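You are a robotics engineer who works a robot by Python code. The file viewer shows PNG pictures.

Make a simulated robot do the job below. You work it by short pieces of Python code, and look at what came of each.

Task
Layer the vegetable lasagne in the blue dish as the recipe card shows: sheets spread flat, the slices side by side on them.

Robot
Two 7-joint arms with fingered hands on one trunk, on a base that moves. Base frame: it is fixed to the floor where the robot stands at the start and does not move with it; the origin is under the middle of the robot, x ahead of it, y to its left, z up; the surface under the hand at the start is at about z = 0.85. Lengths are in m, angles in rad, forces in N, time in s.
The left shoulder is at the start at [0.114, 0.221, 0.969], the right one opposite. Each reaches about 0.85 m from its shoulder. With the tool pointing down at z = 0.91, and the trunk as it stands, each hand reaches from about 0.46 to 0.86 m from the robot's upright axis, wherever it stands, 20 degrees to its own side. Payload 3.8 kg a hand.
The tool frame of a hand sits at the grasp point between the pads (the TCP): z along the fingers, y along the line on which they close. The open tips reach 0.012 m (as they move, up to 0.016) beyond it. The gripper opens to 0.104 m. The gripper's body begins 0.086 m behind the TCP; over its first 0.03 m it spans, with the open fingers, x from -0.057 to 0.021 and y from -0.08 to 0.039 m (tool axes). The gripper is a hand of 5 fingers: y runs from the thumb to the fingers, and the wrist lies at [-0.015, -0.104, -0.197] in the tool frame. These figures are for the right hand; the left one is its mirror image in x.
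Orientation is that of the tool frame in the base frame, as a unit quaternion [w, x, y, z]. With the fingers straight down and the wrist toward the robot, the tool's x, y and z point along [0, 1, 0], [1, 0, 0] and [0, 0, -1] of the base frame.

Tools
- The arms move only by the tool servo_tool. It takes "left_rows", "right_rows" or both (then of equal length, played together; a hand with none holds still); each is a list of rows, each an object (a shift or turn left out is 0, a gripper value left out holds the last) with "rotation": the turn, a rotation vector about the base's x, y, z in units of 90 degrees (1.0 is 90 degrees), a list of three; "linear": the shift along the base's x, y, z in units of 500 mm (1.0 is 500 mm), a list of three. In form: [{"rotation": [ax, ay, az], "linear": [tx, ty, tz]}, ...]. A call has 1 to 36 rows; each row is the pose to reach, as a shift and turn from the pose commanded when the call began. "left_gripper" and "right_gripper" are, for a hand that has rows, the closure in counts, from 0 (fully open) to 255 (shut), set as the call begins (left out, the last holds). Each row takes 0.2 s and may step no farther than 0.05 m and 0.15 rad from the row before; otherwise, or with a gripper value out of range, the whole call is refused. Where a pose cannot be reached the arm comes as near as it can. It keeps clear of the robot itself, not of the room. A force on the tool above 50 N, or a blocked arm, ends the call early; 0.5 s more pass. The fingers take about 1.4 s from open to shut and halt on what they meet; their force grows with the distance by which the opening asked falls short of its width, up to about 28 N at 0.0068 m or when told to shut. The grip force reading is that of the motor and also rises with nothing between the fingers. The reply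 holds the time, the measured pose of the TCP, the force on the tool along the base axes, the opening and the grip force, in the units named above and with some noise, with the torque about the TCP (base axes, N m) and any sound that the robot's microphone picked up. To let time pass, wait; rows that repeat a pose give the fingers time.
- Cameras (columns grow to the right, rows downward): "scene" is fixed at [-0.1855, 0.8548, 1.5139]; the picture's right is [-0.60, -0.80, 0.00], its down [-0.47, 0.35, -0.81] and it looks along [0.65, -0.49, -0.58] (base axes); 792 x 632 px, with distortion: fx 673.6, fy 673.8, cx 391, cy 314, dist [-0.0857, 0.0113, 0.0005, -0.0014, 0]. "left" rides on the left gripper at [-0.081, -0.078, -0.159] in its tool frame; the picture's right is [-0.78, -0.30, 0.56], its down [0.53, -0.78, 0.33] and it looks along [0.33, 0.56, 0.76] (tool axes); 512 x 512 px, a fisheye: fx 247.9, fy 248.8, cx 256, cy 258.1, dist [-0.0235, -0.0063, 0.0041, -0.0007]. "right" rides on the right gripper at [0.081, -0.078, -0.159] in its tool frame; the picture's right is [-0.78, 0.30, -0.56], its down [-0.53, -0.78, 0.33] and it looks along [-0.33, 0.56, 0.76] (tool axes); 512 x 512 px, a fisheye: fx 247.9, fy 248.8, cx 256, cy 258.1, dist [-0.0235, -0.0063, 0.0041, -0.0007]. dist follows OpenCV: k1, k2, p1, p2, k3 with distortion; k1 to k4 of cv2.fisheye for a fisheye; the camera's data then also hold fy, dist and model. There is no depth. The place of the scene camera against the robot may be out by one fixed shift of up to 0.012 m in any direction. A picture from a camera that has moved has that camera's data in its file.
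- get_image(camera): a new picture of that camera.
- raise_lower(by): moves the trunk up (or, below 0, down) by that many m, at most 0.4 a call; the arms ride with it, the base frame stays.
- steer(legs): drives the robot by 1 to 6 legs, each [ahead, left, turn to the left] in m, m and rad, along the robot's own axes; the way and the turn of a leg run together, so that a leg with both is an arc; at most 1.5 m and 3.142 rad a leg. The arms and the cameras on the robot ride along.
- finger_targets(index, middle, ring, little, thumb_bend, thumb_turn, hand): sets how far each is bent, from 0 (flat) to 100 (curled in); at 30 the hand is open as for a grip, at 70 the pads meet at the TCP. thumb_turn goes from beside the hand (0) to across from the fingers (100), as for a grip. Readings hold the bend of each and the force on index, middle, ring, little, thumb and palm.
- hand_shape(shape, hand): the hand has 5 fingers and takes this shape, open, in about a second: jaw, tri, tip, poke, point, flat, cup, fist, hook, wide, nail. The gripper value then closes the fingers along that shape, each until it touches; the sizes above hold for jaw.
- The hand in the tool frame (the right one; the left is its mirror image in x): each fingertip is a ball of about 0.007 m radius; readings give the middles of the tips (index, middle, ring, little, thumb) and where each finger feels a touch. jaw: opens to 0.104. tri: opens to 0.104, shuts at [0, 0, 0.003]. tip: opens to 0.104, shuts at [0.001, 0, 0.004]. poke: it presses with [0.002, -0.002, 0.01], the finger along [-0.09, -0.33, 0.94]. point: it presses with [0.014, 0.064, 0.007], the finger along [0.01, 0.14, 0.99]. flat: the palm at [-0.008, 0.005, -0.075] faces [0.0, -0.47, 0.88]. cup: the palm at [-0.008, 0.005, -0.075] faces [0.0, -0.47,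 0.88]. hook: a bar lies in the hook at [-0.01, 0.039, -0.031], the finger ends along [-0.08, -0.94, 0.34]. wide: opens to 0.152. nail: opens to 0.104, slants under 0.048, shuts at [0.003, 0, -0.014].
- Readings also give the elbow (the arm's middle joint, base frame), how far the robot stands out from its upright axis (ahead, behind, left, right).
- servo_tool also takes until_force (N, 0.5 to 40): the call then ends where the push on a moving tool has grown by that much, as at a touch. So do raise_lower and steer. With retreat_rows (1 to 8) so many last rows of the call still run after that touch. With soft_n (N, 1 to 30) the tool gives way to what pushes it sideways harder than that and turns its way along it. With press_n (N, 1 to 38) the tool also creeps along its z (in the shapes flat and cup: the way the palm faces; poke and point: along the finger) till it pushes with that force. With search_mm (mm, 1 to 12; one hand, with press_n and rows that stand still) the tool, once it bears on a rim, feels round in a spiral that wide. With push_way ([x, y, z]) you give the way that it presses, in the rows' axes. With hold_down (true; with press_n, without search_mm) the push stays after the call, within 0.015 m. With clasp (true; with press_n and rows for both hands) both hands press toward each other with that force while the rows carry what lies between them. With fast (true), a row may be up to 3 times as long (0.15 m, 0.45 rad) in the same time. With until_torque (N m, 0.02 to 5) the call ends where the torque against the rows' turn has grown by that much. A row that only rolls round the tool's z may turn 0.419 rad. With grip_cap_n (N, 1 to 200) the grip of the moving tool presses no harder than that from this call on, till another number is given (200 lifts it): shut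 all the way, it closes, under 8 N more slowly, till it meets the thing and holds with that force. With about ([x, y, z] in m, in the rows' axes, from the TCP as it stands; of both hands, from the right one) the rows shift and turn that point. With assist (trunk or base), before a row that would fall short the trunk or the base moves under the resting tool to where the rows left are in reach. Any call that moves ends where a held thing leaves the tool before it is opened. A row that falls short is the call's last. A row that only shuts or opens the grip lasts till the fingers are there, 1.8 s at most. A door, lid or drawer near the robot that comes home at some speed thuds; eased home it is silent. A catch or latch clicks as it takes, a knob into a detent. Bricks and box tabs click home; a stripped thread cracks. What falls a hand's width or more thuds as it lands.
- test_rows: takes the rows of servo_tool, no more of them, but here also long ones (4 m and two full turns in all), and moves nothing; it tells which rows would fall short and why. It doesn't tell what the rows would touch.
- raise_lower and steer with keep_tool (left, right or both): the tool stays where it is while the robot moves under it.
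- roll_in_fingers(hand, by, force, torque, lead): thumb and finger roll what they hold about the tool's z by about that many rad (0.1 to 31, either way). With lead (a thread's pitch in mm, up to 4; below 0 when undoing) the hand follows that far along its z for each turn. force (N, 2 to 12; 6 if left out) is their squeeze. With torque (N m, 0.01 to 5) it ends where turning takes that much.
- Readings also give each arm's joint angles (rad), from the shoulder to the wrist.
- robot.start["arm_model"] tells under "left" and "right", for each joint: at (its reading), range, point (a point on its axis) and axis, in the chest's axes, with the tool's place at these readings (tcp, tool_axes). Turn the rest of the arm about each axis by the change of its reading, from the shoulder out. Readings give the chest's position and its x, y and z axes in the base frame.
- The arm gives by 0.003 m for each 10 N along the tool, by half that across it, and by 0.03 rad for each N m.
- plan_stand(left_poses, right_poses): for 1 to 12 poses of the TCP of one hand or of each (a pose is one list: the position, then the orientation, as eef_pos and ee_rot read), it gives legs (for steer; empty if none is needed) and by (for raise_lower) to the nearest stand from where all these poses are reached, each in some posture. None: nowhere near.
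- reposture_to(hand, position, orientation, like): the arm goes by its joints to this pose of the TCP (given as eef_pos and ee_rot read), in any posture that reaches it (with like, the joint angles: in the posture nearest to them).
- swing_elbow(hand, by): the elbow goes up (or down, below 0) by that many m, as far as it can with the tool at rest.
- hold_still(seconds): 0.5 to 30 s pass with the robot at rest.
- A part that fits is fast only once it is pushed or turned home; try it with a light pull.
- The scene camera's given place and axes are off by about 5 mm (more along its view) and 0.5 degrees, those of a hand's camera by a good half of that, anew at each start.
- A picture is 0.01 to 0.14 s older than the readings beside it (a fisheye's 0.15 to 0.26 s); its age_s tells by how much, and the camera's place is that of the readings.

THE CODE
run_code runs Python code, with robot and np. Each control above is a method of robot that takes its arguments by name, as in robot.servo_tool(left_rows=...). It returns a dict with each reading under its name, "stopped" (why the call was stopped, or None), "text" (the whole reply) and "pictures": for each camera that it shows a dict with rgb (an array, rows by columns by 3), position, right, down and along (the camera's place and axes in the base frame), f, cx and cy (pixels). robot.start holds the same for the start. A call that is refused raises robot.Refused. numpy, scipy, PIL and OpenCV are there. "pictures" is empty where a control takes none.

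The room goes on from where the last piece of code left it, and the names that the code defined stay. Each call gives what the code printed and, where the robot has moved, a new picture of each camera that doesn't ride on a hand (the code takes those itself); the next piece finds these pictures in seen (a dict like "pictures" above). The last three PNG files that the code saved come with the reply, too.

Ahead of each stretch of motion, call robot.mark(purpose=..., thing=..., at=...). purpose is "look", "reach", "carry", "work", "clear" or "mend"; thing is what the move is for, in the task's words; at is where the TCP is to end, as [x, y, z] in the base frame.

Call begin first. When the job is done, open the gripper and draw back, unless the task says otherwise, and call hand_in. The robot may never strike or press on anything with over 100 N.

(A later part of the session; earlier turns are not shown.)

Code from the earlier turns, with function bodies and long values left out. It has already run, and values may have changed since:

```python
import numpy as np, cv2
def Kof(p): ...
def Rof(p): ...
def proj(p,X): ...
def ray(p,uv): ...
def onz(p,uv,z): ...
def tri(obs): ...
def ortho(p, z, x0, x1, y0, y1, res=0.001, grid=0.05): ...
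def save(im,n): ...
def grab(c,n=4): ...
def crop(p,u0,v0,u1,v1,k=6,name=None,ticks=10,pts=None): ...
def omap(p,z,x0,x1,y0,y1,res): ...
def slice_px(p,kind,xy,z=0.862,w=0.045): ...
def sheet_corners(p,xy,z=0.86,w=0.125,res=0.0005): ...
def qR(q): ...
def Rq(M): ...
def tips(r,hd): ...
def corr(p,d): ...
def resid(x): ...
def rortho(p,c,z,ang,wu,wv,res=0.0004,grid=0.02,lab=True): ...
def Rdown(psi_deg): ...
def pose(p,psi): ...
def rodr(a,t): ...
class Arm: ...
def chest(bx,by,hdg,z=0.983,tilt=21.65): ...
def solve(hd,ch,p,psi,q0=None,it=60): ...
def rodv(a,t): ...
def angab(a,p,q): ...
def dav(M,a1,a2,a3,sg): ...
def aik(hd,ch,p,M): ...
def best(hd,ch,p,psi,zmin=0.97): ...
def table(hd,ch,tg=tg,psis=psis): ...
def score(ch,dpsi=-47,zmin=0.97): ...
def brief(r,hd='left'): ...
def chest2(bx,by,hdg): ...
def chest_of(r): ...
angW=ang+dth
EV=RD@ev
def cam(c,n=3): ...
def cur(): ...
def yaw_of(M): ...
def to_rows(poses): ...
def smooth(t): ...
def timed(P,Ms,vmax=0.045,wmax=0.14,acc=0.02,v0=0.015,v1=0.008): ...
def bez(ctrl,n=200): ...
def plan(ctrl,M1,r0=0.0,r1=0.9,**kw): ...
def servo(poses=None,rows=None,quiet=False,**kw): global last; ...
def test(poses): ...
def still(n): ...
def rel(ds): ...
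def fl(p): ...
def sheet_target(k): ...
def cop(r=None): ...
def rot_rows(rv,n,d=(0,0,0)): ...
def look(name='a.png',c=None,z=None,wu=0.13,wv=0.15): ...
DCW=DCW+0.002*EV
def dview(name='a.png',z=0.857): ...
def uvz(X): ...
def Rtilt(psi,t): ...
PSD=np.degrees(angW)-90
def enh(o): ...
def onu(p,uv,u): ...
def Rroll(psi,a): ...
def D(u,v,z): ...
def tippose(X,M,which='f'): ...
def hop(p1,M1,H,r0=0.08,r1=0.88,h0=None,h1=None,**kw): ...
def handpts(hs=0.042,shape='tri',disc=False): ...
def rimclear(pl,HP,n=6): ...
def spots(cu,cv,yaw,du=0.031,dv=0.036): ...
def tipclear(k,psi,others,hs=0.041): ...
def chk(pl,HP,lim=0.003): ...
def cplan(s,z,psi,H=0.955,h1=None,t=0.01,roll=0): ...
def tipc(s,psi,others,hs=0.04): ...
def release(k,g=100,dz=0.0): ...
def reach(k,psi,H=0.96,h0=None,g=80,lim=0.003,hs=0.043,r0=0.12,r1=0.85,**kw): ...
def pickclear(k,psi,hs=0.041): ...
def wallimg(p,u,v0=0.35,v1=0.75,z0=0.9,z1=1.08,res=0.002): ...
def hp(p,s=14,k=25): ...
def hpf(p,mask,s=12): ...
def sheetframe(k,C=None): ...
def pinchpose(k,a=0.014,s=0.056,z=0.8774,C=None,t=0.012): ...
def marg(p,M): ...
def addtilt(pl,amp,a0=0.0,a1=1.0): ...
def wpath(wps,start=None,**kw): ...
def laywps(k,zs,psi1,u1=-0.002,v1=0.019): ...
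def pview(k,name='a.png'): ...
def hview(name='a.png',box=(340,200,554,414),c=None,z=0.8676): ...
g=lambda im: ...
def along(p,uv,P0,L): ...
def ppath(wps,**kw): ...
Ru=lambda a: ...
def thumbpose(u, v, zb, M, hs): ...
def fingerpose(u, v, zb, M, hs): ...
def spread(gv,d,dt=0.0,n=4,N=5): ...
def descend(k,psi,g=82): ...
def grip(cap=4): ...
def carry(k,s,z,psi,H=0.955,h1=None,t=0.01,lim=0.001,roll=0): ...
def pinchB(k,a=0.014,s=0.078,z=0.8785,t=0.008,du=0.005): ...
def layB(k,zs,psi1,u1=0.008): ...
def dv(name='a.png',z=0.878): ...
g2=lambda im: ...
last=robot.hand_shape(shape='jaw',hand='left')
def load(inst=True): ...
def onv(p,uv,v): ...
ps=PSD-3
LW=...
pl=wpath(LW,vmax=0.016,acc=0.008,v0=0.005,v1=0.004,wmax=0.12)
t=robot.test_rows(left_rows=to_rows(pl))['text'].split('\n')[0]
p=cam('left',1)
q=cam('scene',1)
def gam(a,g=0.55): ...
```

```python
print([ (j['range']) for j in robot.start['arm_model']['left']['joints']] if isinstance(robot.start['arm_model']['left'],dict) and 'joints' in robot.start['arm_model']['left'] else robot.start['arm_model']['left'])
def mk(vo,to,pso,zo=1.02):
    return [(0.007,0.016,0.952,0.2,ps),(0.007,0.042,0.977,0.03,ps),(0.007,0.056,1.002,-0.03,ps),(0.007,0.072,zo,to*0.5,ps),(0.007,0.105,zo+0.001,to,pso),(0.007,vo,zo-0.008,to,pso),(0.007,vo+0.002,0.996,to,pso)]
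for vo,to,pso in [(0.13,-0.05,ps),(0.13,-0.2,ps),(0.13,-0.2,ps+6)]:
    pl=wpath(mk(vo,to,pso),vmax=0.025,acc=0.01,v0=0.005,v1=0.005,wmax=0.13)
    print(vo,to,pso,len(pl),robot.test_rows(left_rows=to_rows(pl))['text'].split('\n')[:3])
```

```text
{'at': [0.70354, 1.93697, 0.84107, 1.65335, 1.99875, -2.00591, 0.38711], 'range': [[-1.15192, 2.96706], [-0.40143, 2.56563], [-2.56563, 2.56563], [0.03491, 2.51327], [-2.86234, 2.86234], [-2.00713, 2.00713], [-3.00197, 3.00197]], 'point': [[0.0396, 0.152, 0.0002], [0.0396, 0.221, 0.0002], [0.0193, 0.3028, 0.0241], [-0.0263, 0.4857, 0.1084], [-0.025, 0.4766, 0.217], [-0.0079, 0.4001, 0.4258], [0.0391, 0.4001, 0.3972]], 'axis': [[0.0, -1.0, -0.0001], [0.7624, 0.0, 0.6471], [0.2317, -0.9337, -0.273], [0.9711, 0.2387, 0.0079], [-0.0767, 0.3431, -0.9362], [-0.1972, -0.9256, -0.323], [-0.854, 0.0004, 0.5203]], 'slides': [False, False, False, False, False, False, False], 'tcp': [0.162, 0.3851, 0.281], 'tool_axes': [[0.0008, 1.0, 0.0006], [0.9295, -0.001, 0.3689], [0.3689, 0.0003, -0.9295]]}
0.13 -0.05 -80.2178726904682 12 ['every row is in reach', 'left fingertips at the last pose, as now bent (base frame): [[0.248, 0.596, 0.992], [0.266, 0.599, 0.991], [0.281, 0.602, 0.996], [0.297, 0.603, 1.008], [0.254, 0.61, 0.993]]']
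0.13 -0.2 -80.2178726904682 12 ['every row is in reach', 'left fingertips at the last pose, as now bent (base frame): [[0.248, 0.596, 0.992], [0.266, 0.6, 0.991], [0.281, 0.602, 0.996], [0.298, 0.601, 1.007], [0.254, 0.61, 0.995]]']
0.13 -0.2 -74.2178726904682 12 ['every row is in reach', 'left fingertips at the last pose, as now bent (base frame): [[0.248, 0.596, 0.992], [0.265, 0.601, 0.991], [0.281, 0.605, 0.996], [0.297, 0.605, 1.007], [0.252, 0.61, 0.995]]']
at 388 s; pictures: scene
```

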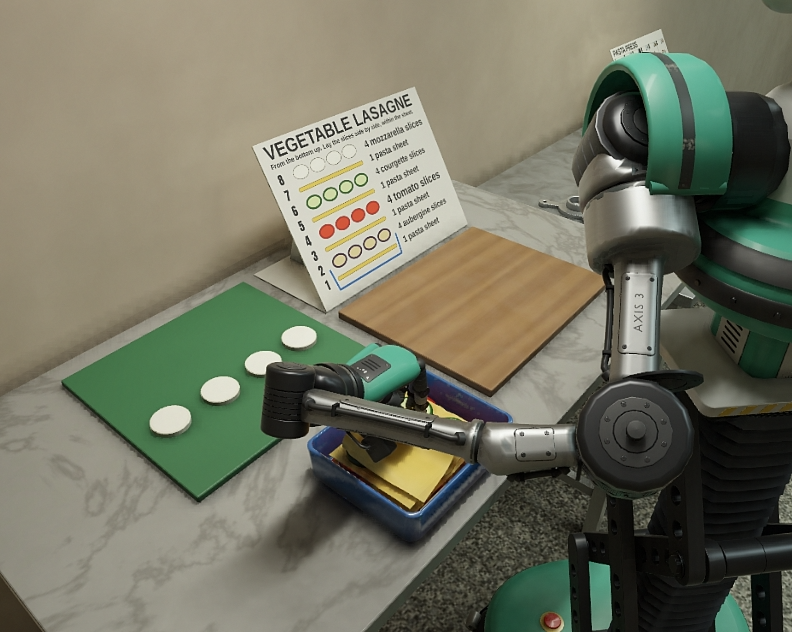

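```python
UW=[(0.007,0.008,0.954,0.25,ps),(0.007,0.03,0.982,0.08,ps),(0.008,0.048,1.008,-0.02,ps),(0.008,0.072,1.023,-0.06,ps),(0.009,0.108,1.023,-0.1,ps+2),(0.010,0.131,1.012,-0.1,ps+3),(0.010,0.133,0.996,-0.1,ps+3)]
pl=wpath(UW,vmax=0.025,acc=0.01,v0=0.005,v1=0.005,wmax=0.13)
t=robot.test_rows(left_rows=to_rows(pl))['text'].split('\n')[0]; print(len(pl),t); assert 'every row' in t
robot.mark(purpose='mend',thing='pasta sheet',at=fl(D(0.010,-0.007,0.9015)))
servo(pl)
p=cam('left',1); q=cam('scene',1)
save(np.hstack([gam(crop(q,280,380,450,560,5,ticks=10),0.75),gam(crop(p,220,210,420,435,4,ticks=10),0.75)]),'a.png')
```

```text
12 every row is in reach
t 390.7 stop None pos [0.2571, 0.6001, 0.9941] F [1.1, 0.1, 0.7] w 0.0001 gf 9.2 ff [0.1, 0.1, 0.0, 0.0, 0.0, 0.0] elbow [-0.0009, 0.4776, 1.1525] q [-1.119, 0.176, 1.581, 1.834, 1.74, -1.922, -1.81]
   >> ["left joints allow a turn about the tool's z of: [0.175, -1.396]"]
at 391 s; pictures: scene, a.png
```

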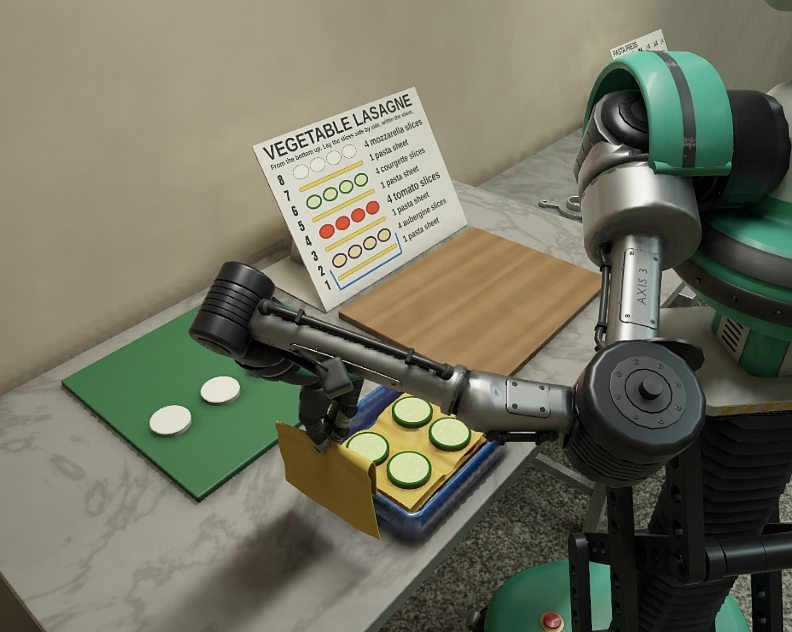

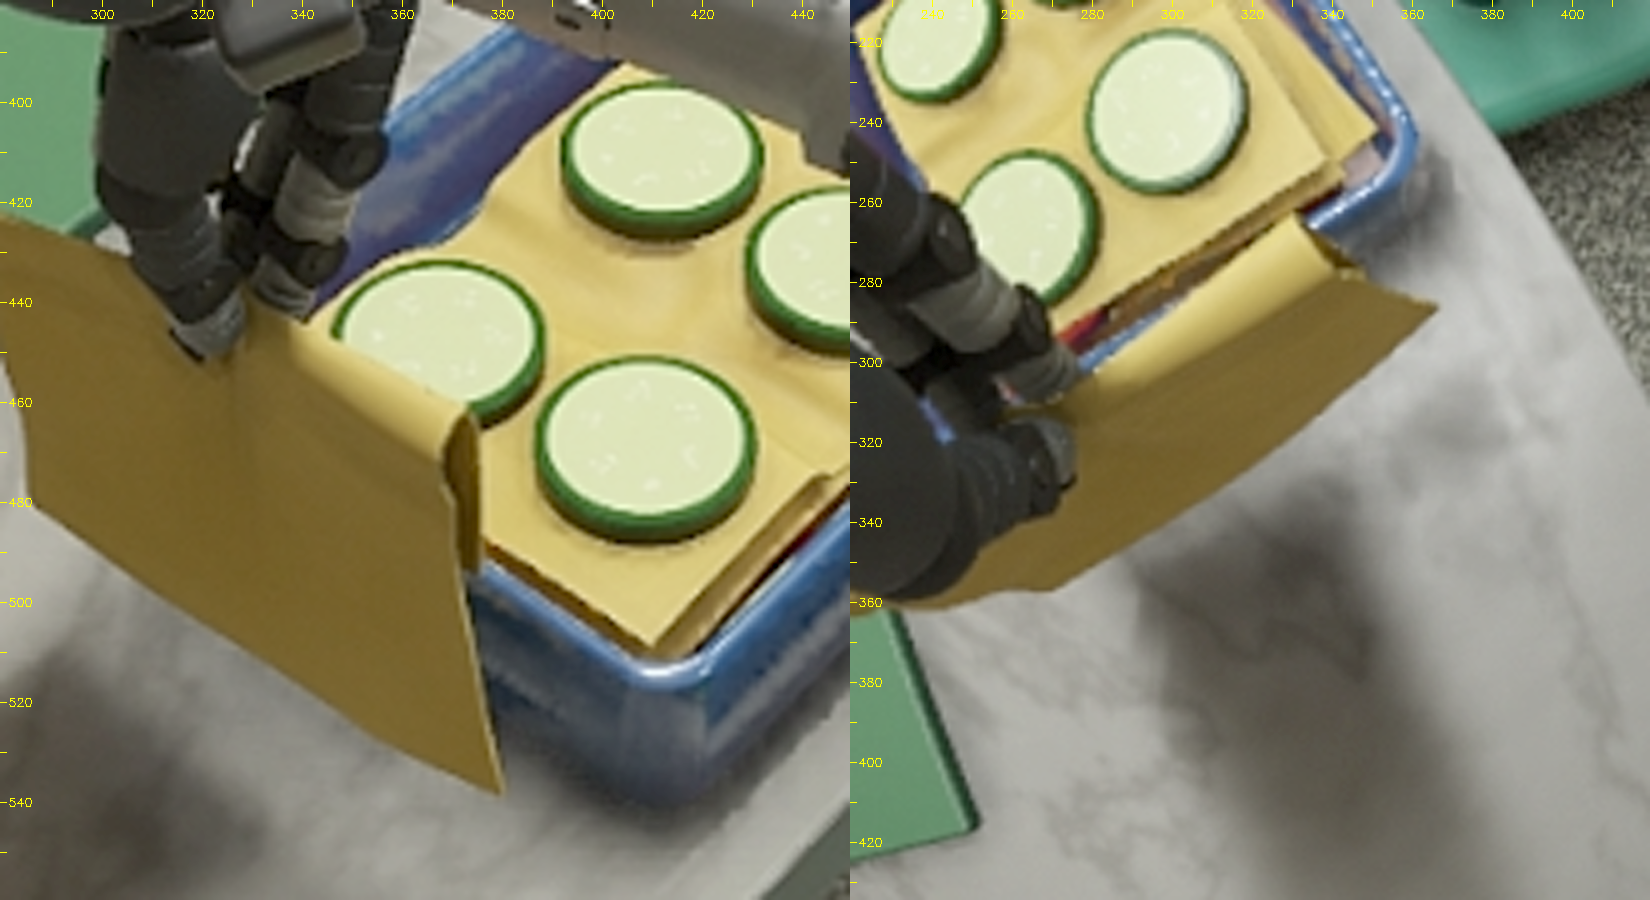

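```python
for nm,a,b in [('near bottom',(380,539),(366.5,286.5)),('far bottom',(286.5,480.5),(270,357)),('fold near',(372.5,461),(331,262.5)),('short near',(375.5,494),(347,277))]:
    X,r=tri([(q,a),(p,b)]); print(nm,uvz(X),r)
print(uvz(cur()[0]),np.degrees(np.arctan2(cur()[1][1,1],cur()[1][0,1]))-PSD)
```

```text
near bottom [[-0.067   0.1389  0.8874]] [0.0008 0.0008]
far bottom [[0.0604 0.1598 0.9092]] [0.002 0.002]
fold near [[-0.0565  0.136   1.0046]] [0.0004 0.0004]
short near [[-0.058   0.1354  0.9536]] [0.0013 0.0013]
[[0.0096 0.1343 0.9941]] -0.24213518187494287
at 391 s; pictures: none, as the robot has not moved
```

```python
ps=PSD-7
LW=[(0.010,0.122,0.983,-0.05,PSD-1),(0.010,0.095,0.973,0.02,PSD-3),(0.010,0.06,0.96,0.14,PSD-5),(0.010,0.025,0.945,0.32,ps),(0.010,-0.004,0.935,0.47,ps)]
pl=wpath(LW,vmax=0.018,acc=0.008,v0=0.005,v1=0.004,wmax=0.12)
t=robot.test_rows(left_rows=to_rows(pl))['text'].split('\n')[0]; print(len(pl),t,rimclear(pl,handpts(0.008,shape='jaw')).min()); assert 'every row' in t
servo(pl)
p=cam('left',1); q=cam('scene',1)
save(np.hstack([gam(crop(q,320,370,510,530,5,ticks=10),0.8),gam(crop(p,210,200,420,400,4,ticks=10),0.8)]),'a.png')
save(gam(rortho(p,DCW,0.888,angW,0.12,0.12),0.7),'b.png')
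save(robot.get_image(camera='right')['pictures']['right']['rgb'],'c.png')
```

```text
11 every row is in reach 0.05
t 396.3 stop None pos [0.2863, 0.4645, 0.9367] F [0.0, 0.1, -0.6] w 0.0001 gf 9.1 ff [0.1, 0.1, 0.0, 0.1, 0.0, 0.0] elbow [0.0188, 0.4581, 1.1023] q [-0.953, 0.148, 1.271, 1.777, 2.023, -1.939, -1.826]
   >> ["left joints allow a turn about the tool's z of: [0.873, -1.571]"]
at 397 s; pictures: scene, a.png, b.png, c.png
```

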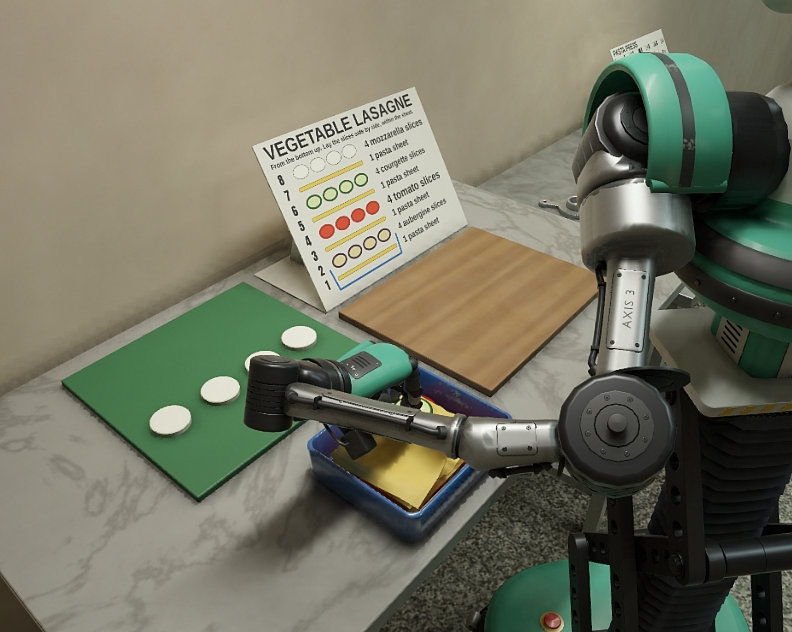

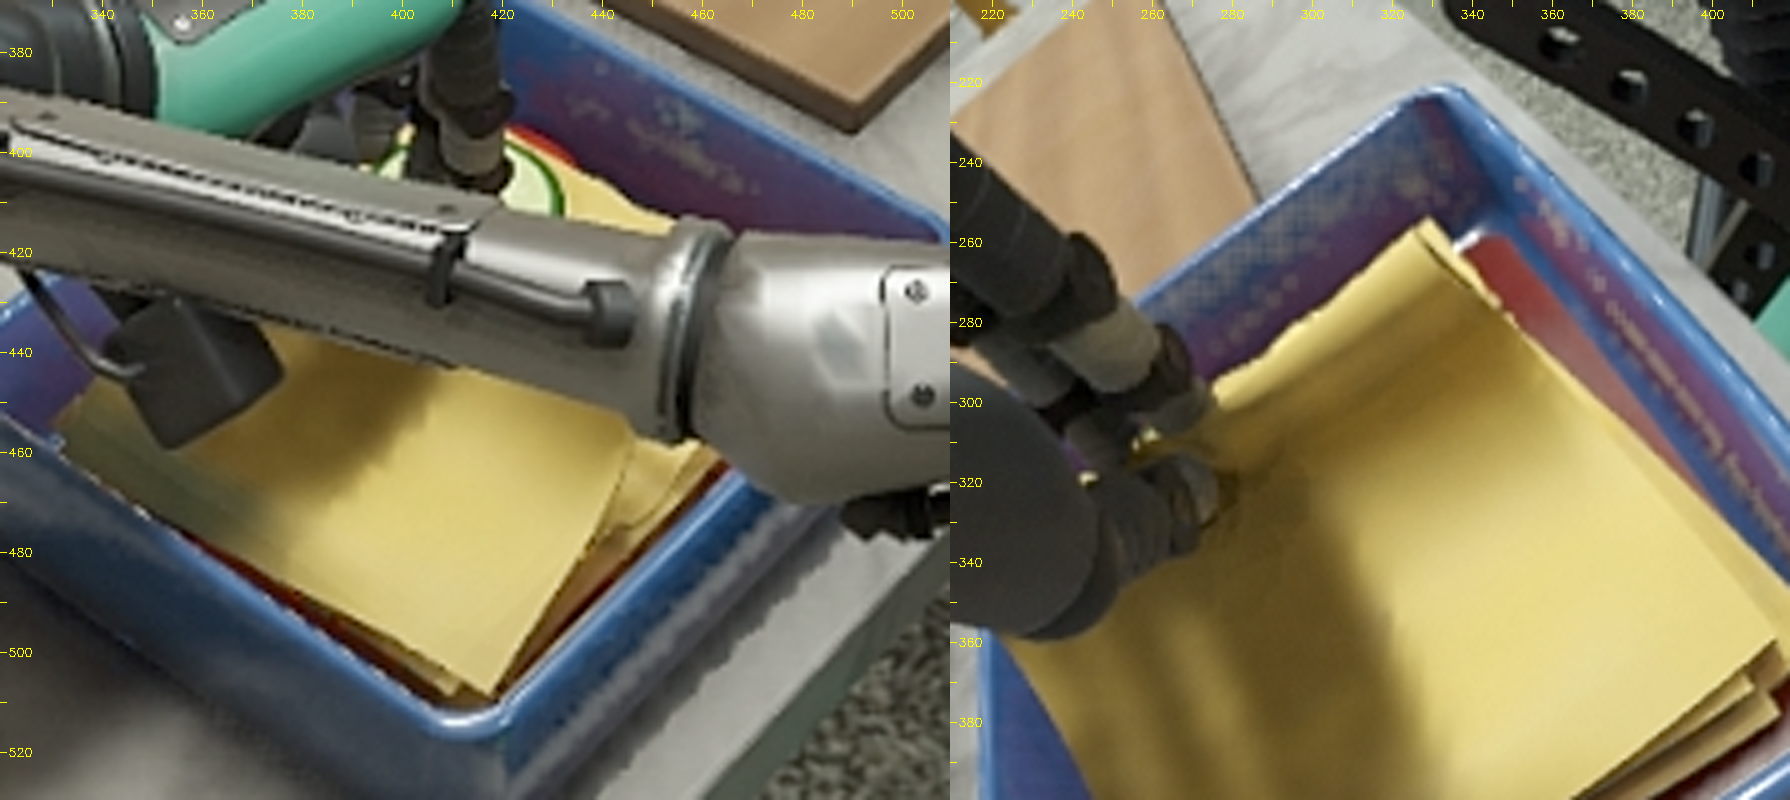

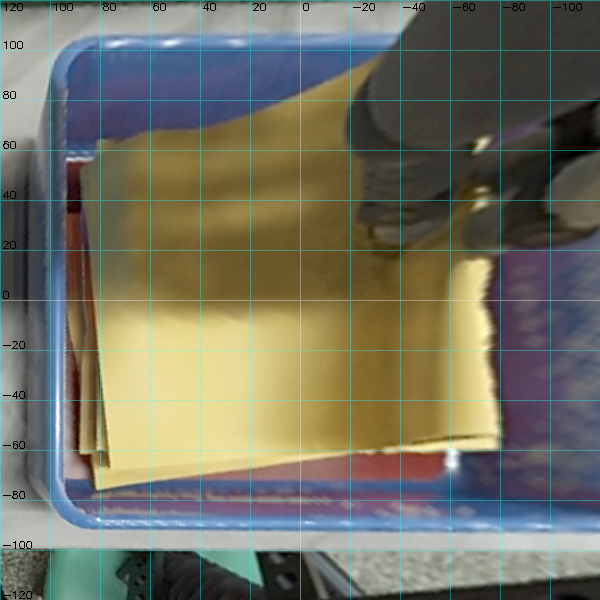

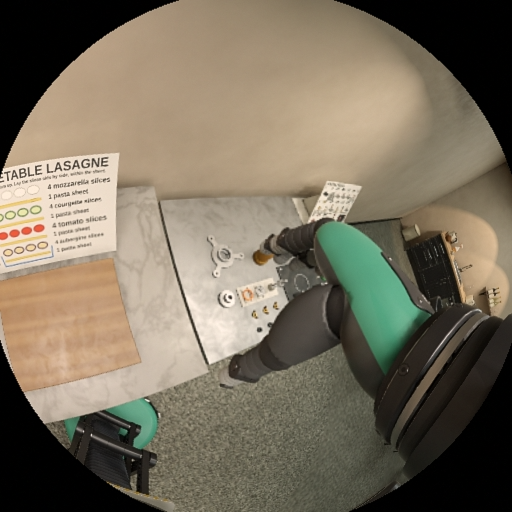

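```python
ps=PSD-10
LW=[(0.009,-0.013,0.931,0.5,PSD-9),(0.008,-0.017,0.924,0.52,ps),(0.008,-0.015,0.918,0.52,ps),(0.008,-0.009,0.9105,0.47,ps),(0.008,-0.007,0.9055,0.33,ps),(0.008,-0.010,0.904,0.08,ps)]
pl=wpath(LW,vmax=0.007,acc=0.005,v0=0.005,v1=0.003,wmax=0.10)
t=robot.test_rows(left_rows=to_rows(pl))['text'].split('\n')[0]; print(len(pl),t,rimclear(pl,handpts(0.008,shape='jaw')).min()); assert 'every row' in t
print(np.round([list(uvz(a)[0])+[b[2,1]] for a,b in pl],3))
servo(pl); load()
def sv(z=0.888):
    p=cam('left',1); q=cam('scene',1)
    save(np.hstack([gam(crop(q,320,370,510,530,5,ticks=10),0.85),gam(crop(p,210,200,420,400,4,ticks=10),0.85)]),'a.png')
    save(gam(rortho(p,DCW,z,angW,0.12,0.12),0.8),'b.png'); return p,q
p,q=sv()
```

```text
10 every row is in reach 0.031
[[ 0.009 -0.01   0.934  0.468]
 [ 0.009 -0.014  0.929  0.486]
 [ 0.008 -0.017  0.923  0.497]
 [ 0.008 -0.015  0.917  0.497]
 [ 0.008 -0.01   0.912  0.471]
 [ 0.008 -0.008  0.908  0.399]
 [ 0.008 -0.007  0.905  0.311]
 [ 0.008 -0.008  0.904  0.22 ]
 [ 0.008 -0.009  0.904  0.136]
 [ 0.008 -0.01   0.904  0.08 ]]
t 399.5 stop None pos [0.291, 0.4601, 0.9033] F [-0.4, -0.4, -1.1] w 0.0001 gf 9.0 ff [0.0, 0.0, 0.1, 0.0, 0.0, 0.0] elbow [-0.004, 0.4518, 1.1189] q [-1.049, 0.101, 1.189, 2.056, 1.698, -1.716, -1.799]
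   >> ["left joints allow a turn about the tool's z of: [1.396, -0.873]"]
   N -1.1 (mean nan) fingers -1.2 thumb 0.1  Fv -0.3 tilt 0.076 [[0.0045, -0.0096, 0.8993], [0.0224, -0.013, 0.8979], [0.0144, 0.0004, 0.8994]]
at 399 s; pictures: scene, a.png, b.png
```

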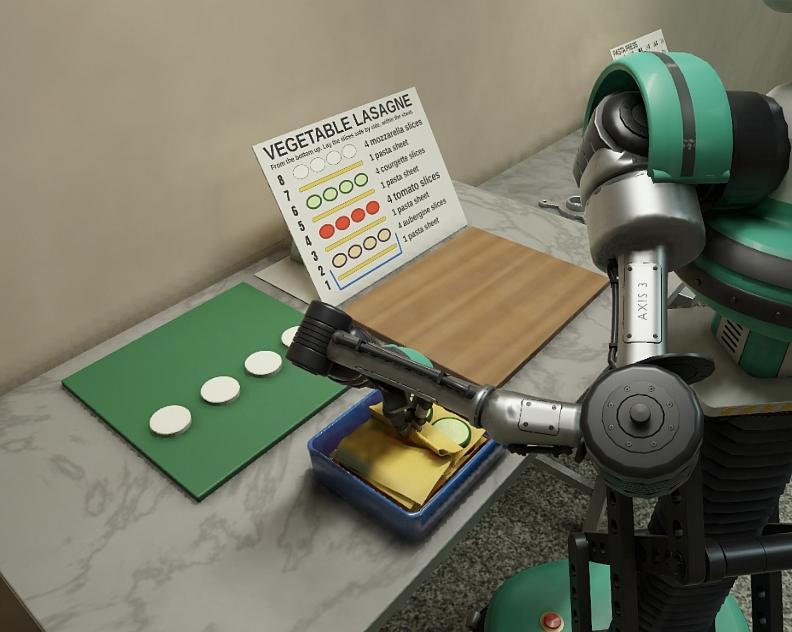

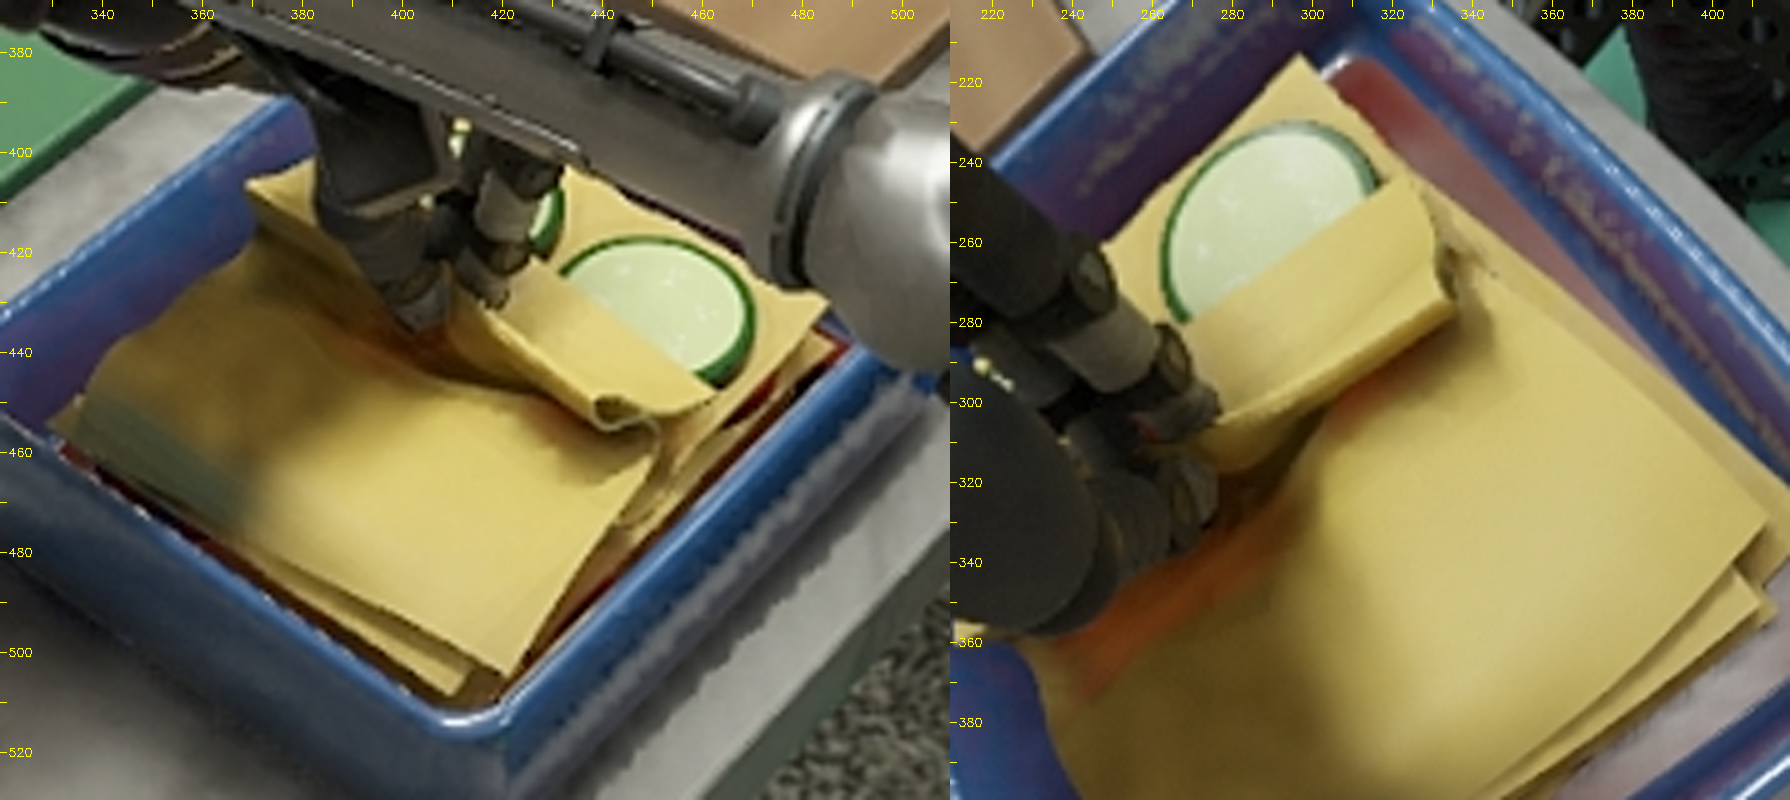

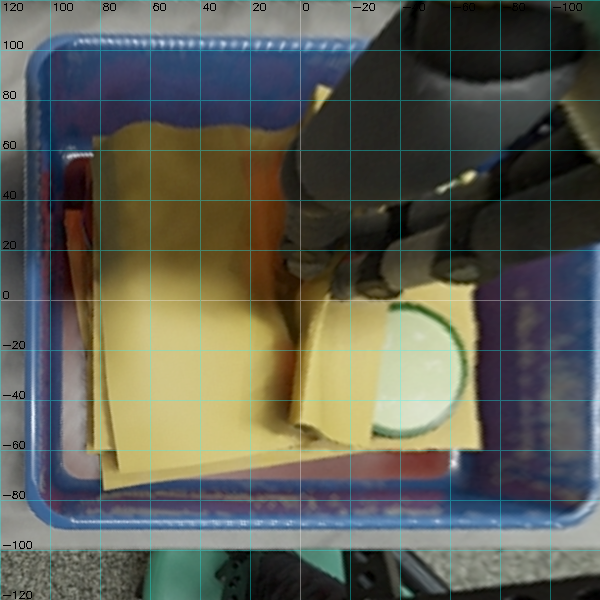

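```python
LW=[(0.008,-0.02,0.9045,0.1,PSD-8),(0.007,-0.034,0.9035,0.06,PSD-4)]
pl=wpath(LW,vmax=0.007,acc=0.005,v0=0.005,v1=0.003,wmax=0.10)
t=robot.test_rows(left_rows=to_rows(pl))['text'].split('\n')[0]; print(len(pl),t); assert 'every row' in t
servo(pl); load(); cop()
p,q=sv()
```

```text
5 every row is in reach
t 400.9 stop None pos [0.2901, 0.4338, 0.9038] F [0.5, 0.5, 0.1] w 0.0001 gf 8.9 ff [0.0, 0.0, 0.0, 0.0, 0.0, 0.0] elbow [-0.0175, 0.4382, 1.1181] q [-1.045, 0.017, 1.168, 2.166, 1.656, -1.648, -1.688]
   >> ["left joints allow a turn about the tool's z of: [1.745, -0.698]"]
   N 0.1 (mean nan) fingers -1.8 thumb 1.9  Fv 0.4 tilt 0.060 [[-0.0022, -0.0357, 0.8998], [0.0159, -0.0373, 0.8984], [0.0066, -0.0247, 0.9001]]
   F tool [ 0.6 -0.4 -0.1] T tool [0.03 0.02 0.01]  tilt [-0.001  0.06 ] tips [[-0.0071, 0.0008, 0.0041], [0.0111, 0.001, 0.0055], [0.0273, -0.0007, -0.0003], [0.0432, 0.0027, -0.0123], [0.0009, -0.0107, 0.0031]] tipz [0.8928 0.8914 0.897  0.9092 0.8931]
at 401 s; pictures: scene, a.png, b.png
```

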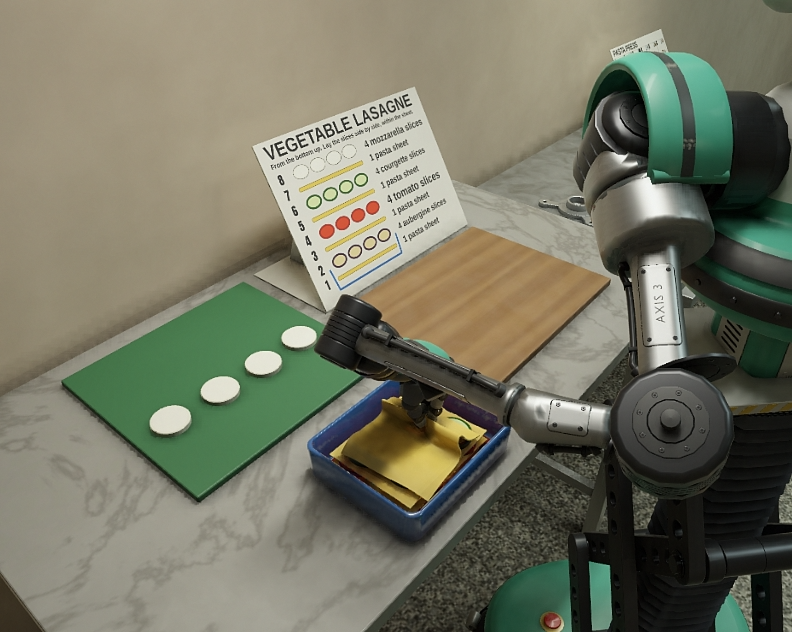

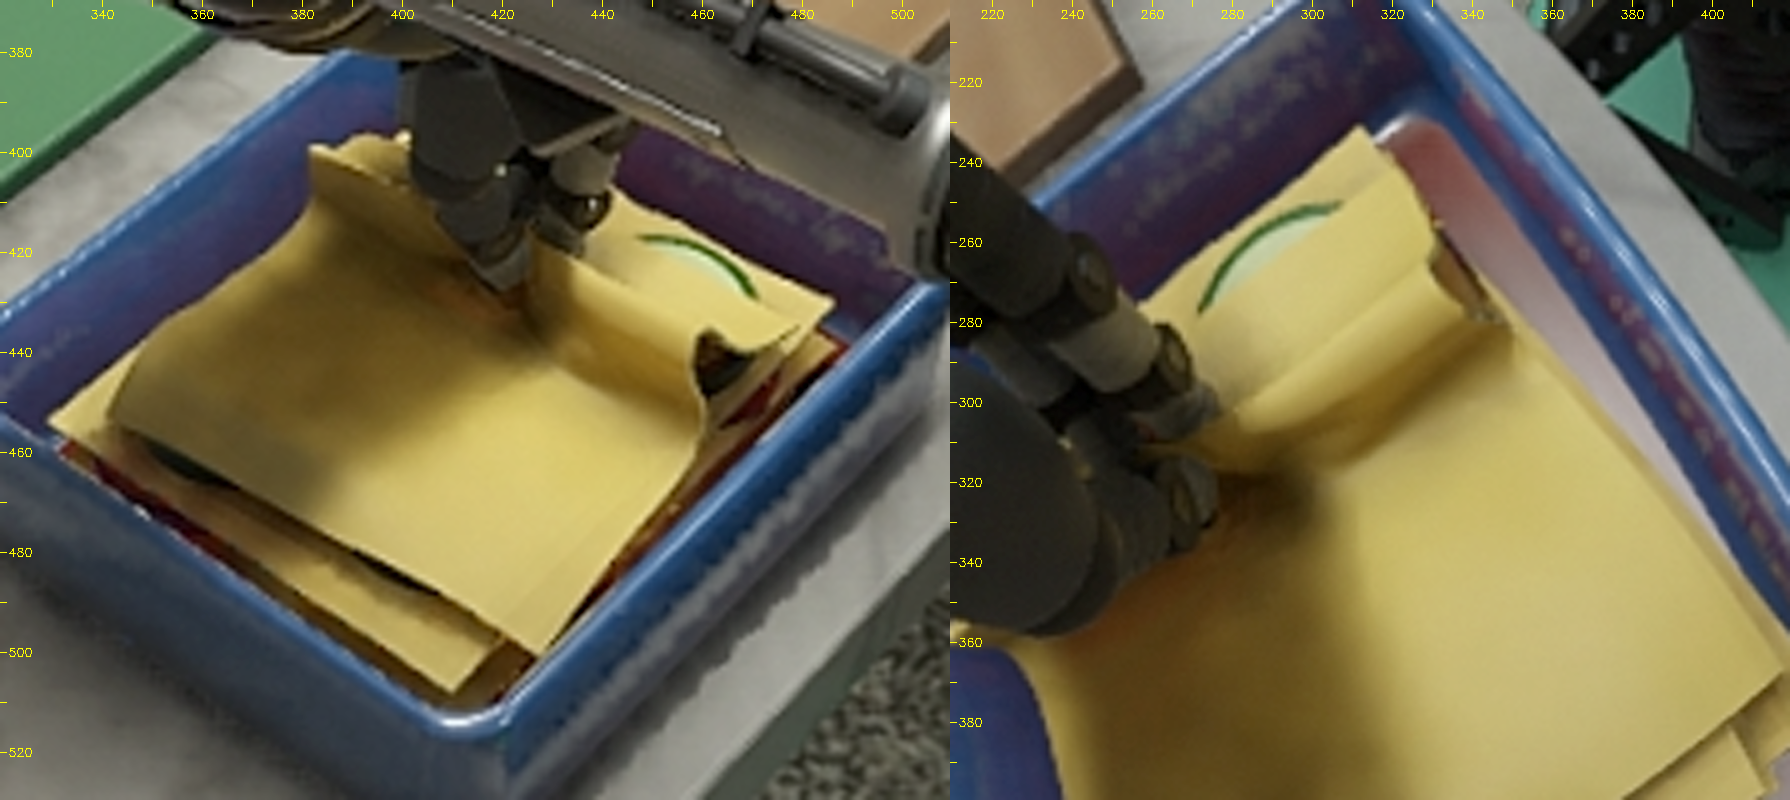

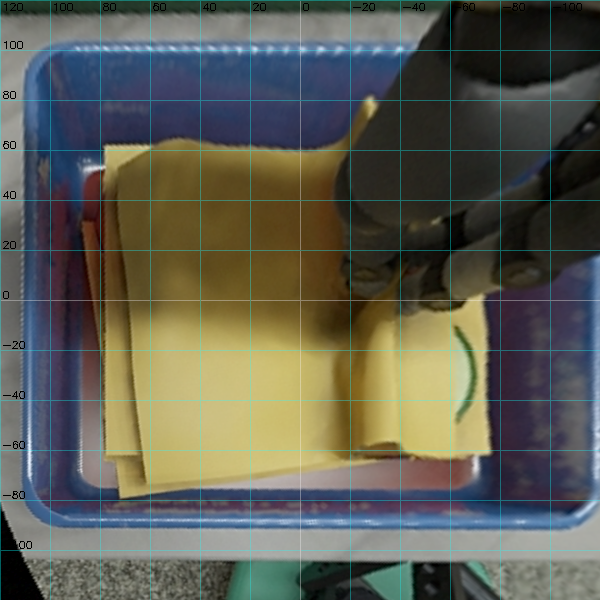

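```python
LW=[(0.007,-0.029,0.9045,0.04,PSD-4),(0.002,-0.019,0.906,0.02,PSD-3),(-0.012,-0.013,0.906,0.008,PSD-2),(-0.020,-0.012,0.9035,0.004,PSD-2)]
pl=wpath(LW,vmax=0.008,acc=0.005,v0=0.005,v1=0.003,wmax=0.10)
t=robot.test_rows(left_rows=to_rows(pl))['text'].split('\n')[0]; print(len(pl),t); assert 'every row' in t
robot.mark(purpose='work',thing='pasta sheet',at=fl(D(-0.02,-0.012,0.899)))
servo(pl,left_gripper=110,grip_cap_n=20); load(); cop()
p,q=sv()
```

```text
6 every row is in reach
t 402.6 stop None pos [0.2611, 0.4517, 0.9042] F [0.7, 0.0, 1.0] w 0.0592 gf 0.2 ff [0.0, 0.0, 0.1, 0.0, 0.1, 0.1] elbow [-0.0412, 0.4265, 1.1473] q [-1.154, -0.045, 1.169, 2.18, 1.669, -1.585, -1.745]
   >> ["left joints allow a turn about the tool's z of: [1.396, -0.524]"]
   N 1.0 (mean nan) fingers 0.5 thumb 0.5  Fv -0.2 tilt 0.010 [[-0.0273, -0.0474, 0.9007], [-0.0094, -0.0487, 0.9], [-0.0185, 0.0257, 0.901]]
   F tool [ 0.7  0.1 -1. ] T tool [-0.    0.02  0.01] cop y 0.004 x 0.020 tilt [-0.003  0.01 ] tips [[-0.0068, 0.0363, 0.0039], [0.0111, 0.0371, 0.0045], [0.0281, 0.0363, -0.0004], [0.043, 0.0402, -0.0117], [-0.0003, -0.037, 0.0028]] tipz [0.8937 0.893  0.8979 0.9092 0.894 ]
at 403 s; pictures: scene, a.png, b.png
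```

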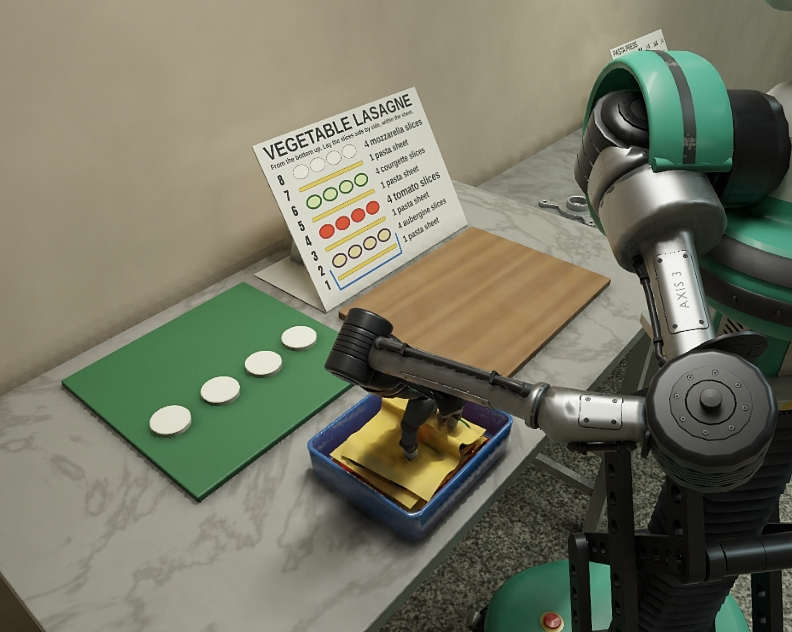

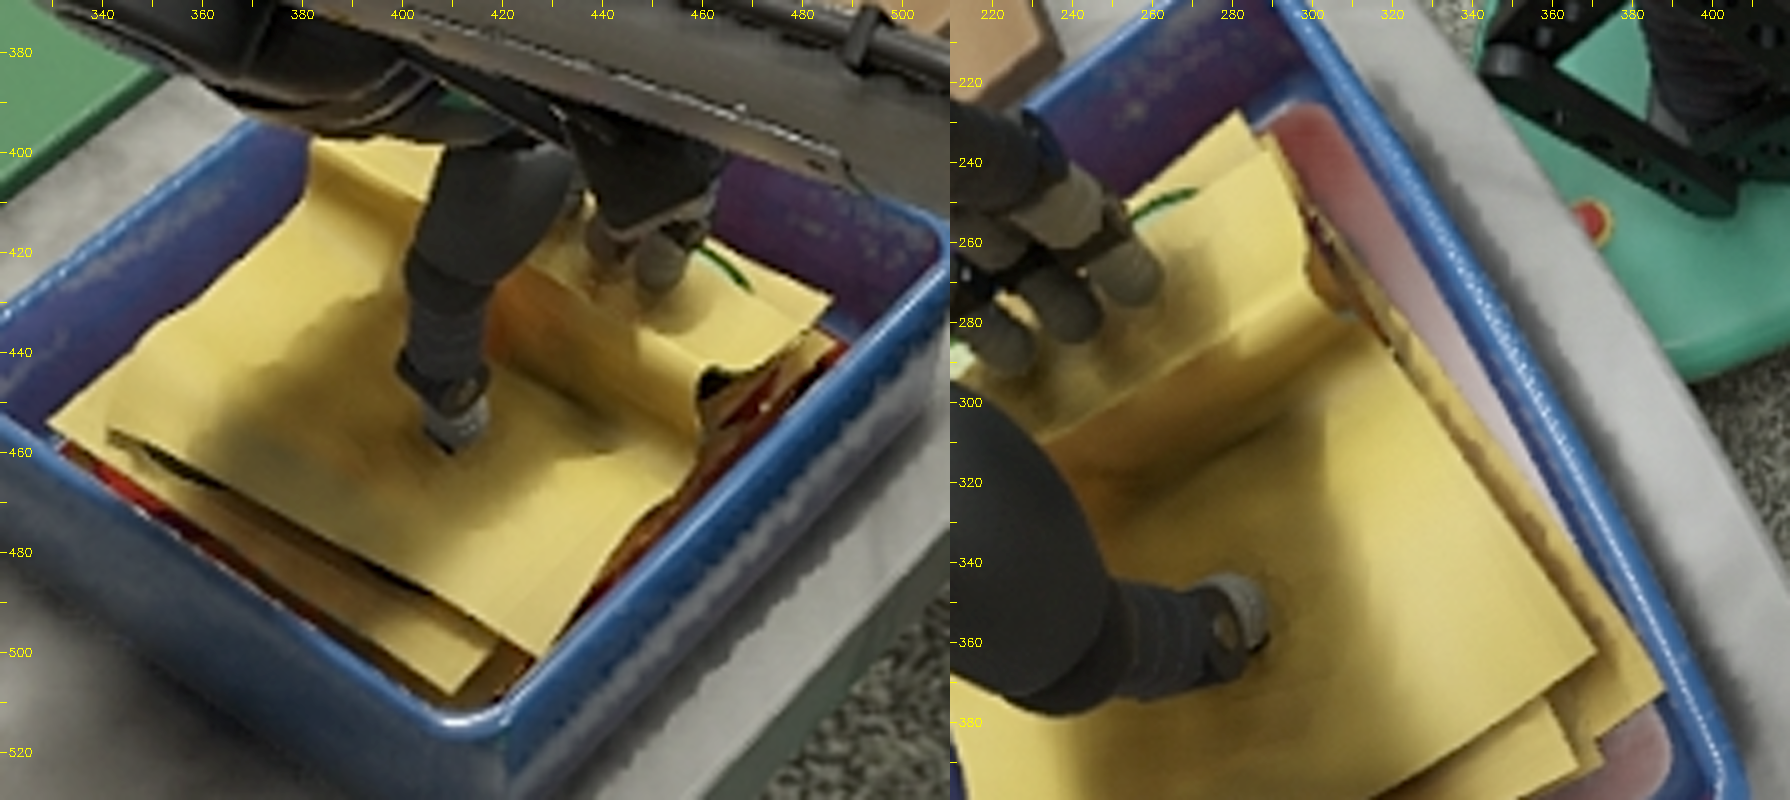

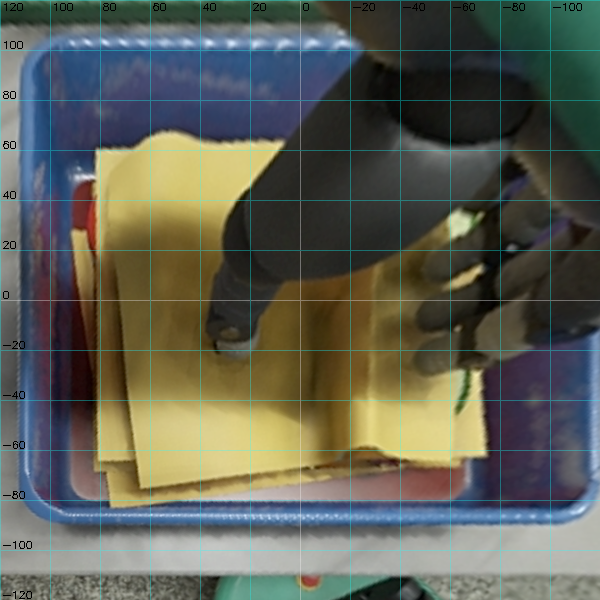

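```python
servo(rows=rel([(0,0,-0.002)]*5),press_n=2.5,push_way=[0,0,-1],quiet=True); load(); cop()
p,q=sv()
```

```text
>> ["left joints allow a turn about the tool's z of: [1.396, -0.524]"]
   N 3.5 (mean 2.6) fingers 0.5 thumb 3.0  Fv -0.6 tilt 0.008 [[-0.0277, -0.0472, 0.8971], [-0.0098, -0.0486, 0.8965], [-0.0188, 0.0259, 0.8976]]
   F tool [-0.2  0.6 -3.5] T tool [ 0.08 -0.01 -0.01] cop y -0.024 x -0.004 tilt [-0.001  0.008] tips [[-0.0068, 0.0363, 0.0039], [0.0111, 0.0371, 0.0045], [0.0281, 0.0363, -0.0004], [0.043, 0.0402, -0.0117], [-0.0003, -0.037, 0.0028]] tipz [0.8901 0.8895 0.8944 0.9057 0.8906]
at 404 s; pictures: scene, a.png, b.png
```

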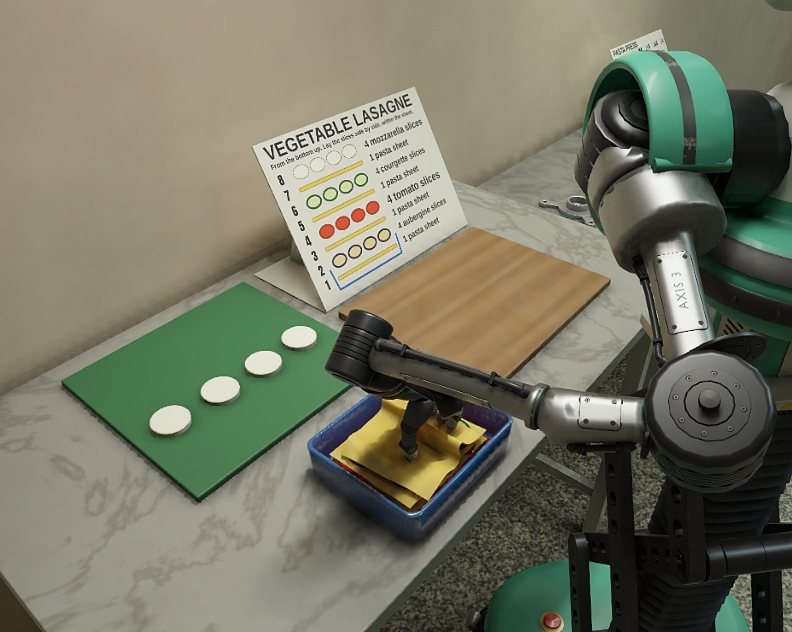

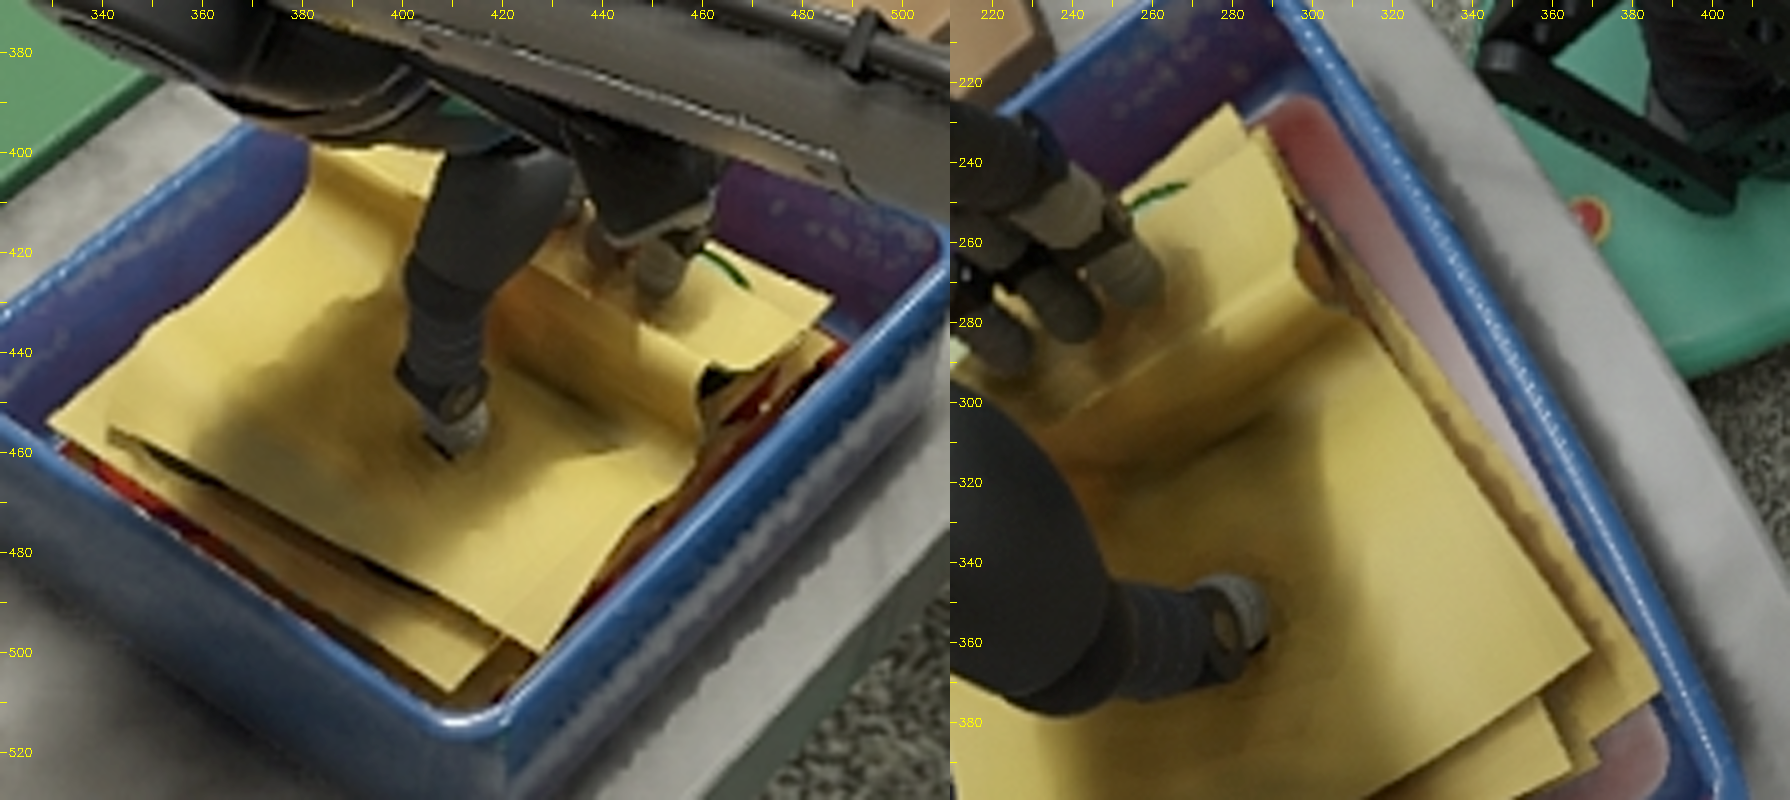

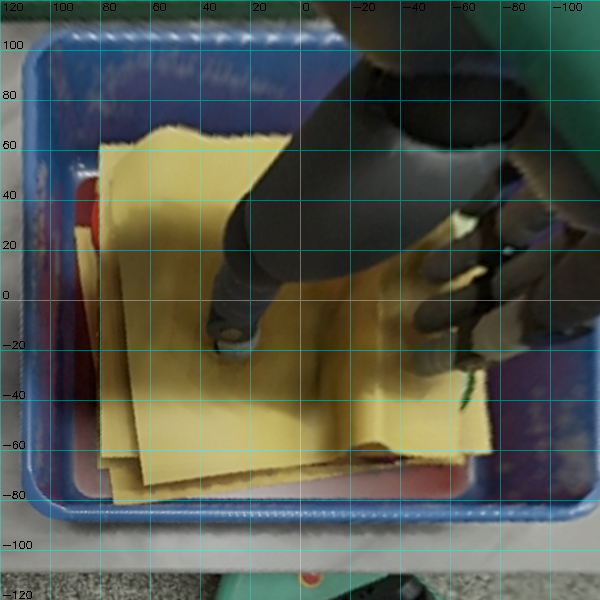

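```python
x=cur()[1][:,0]
servo(rows=[{'rotation':fl(0.016*x/(np.pi/2))}]*2,press_n=2.6,push_way=[0,0,-1],quiet=True); nf,nt=load()
if nf>0.7 and nt>0.7:
    servo(rows=still(3),press_n=2.6,push_way=[0,0,-1],left_gripper=68,quiet=True); load()
p,q=sv()
```

```text
>> ["left joints allow a turn about the tool's z of: [1.396, -0.524]"]
   N 4.0 (mean nan) fingers 3.2 thumb 0.8  Fv -1.2 tilt -0.004 [[-0.0276, -0.0476, 0.897], [-0.0098, -0.0479, 0.8973], [-0.0178, 0.0265, 0.8981]]
   >> ["left joints allow a turn about the tool's z of: [1.396, -0.524]"]
   N 4.1 (mean 2.1) fingers 3.7 thumb 0.4  Fv 0.2 tilt -0.006 [[-0.0262, -0.0502, 0.8958], [-0.0098, -0.0542, 0.895], [-0.0198, 0.0167, 0.8964]]
at 406 s; pictures: scene, a.png, b.png
```

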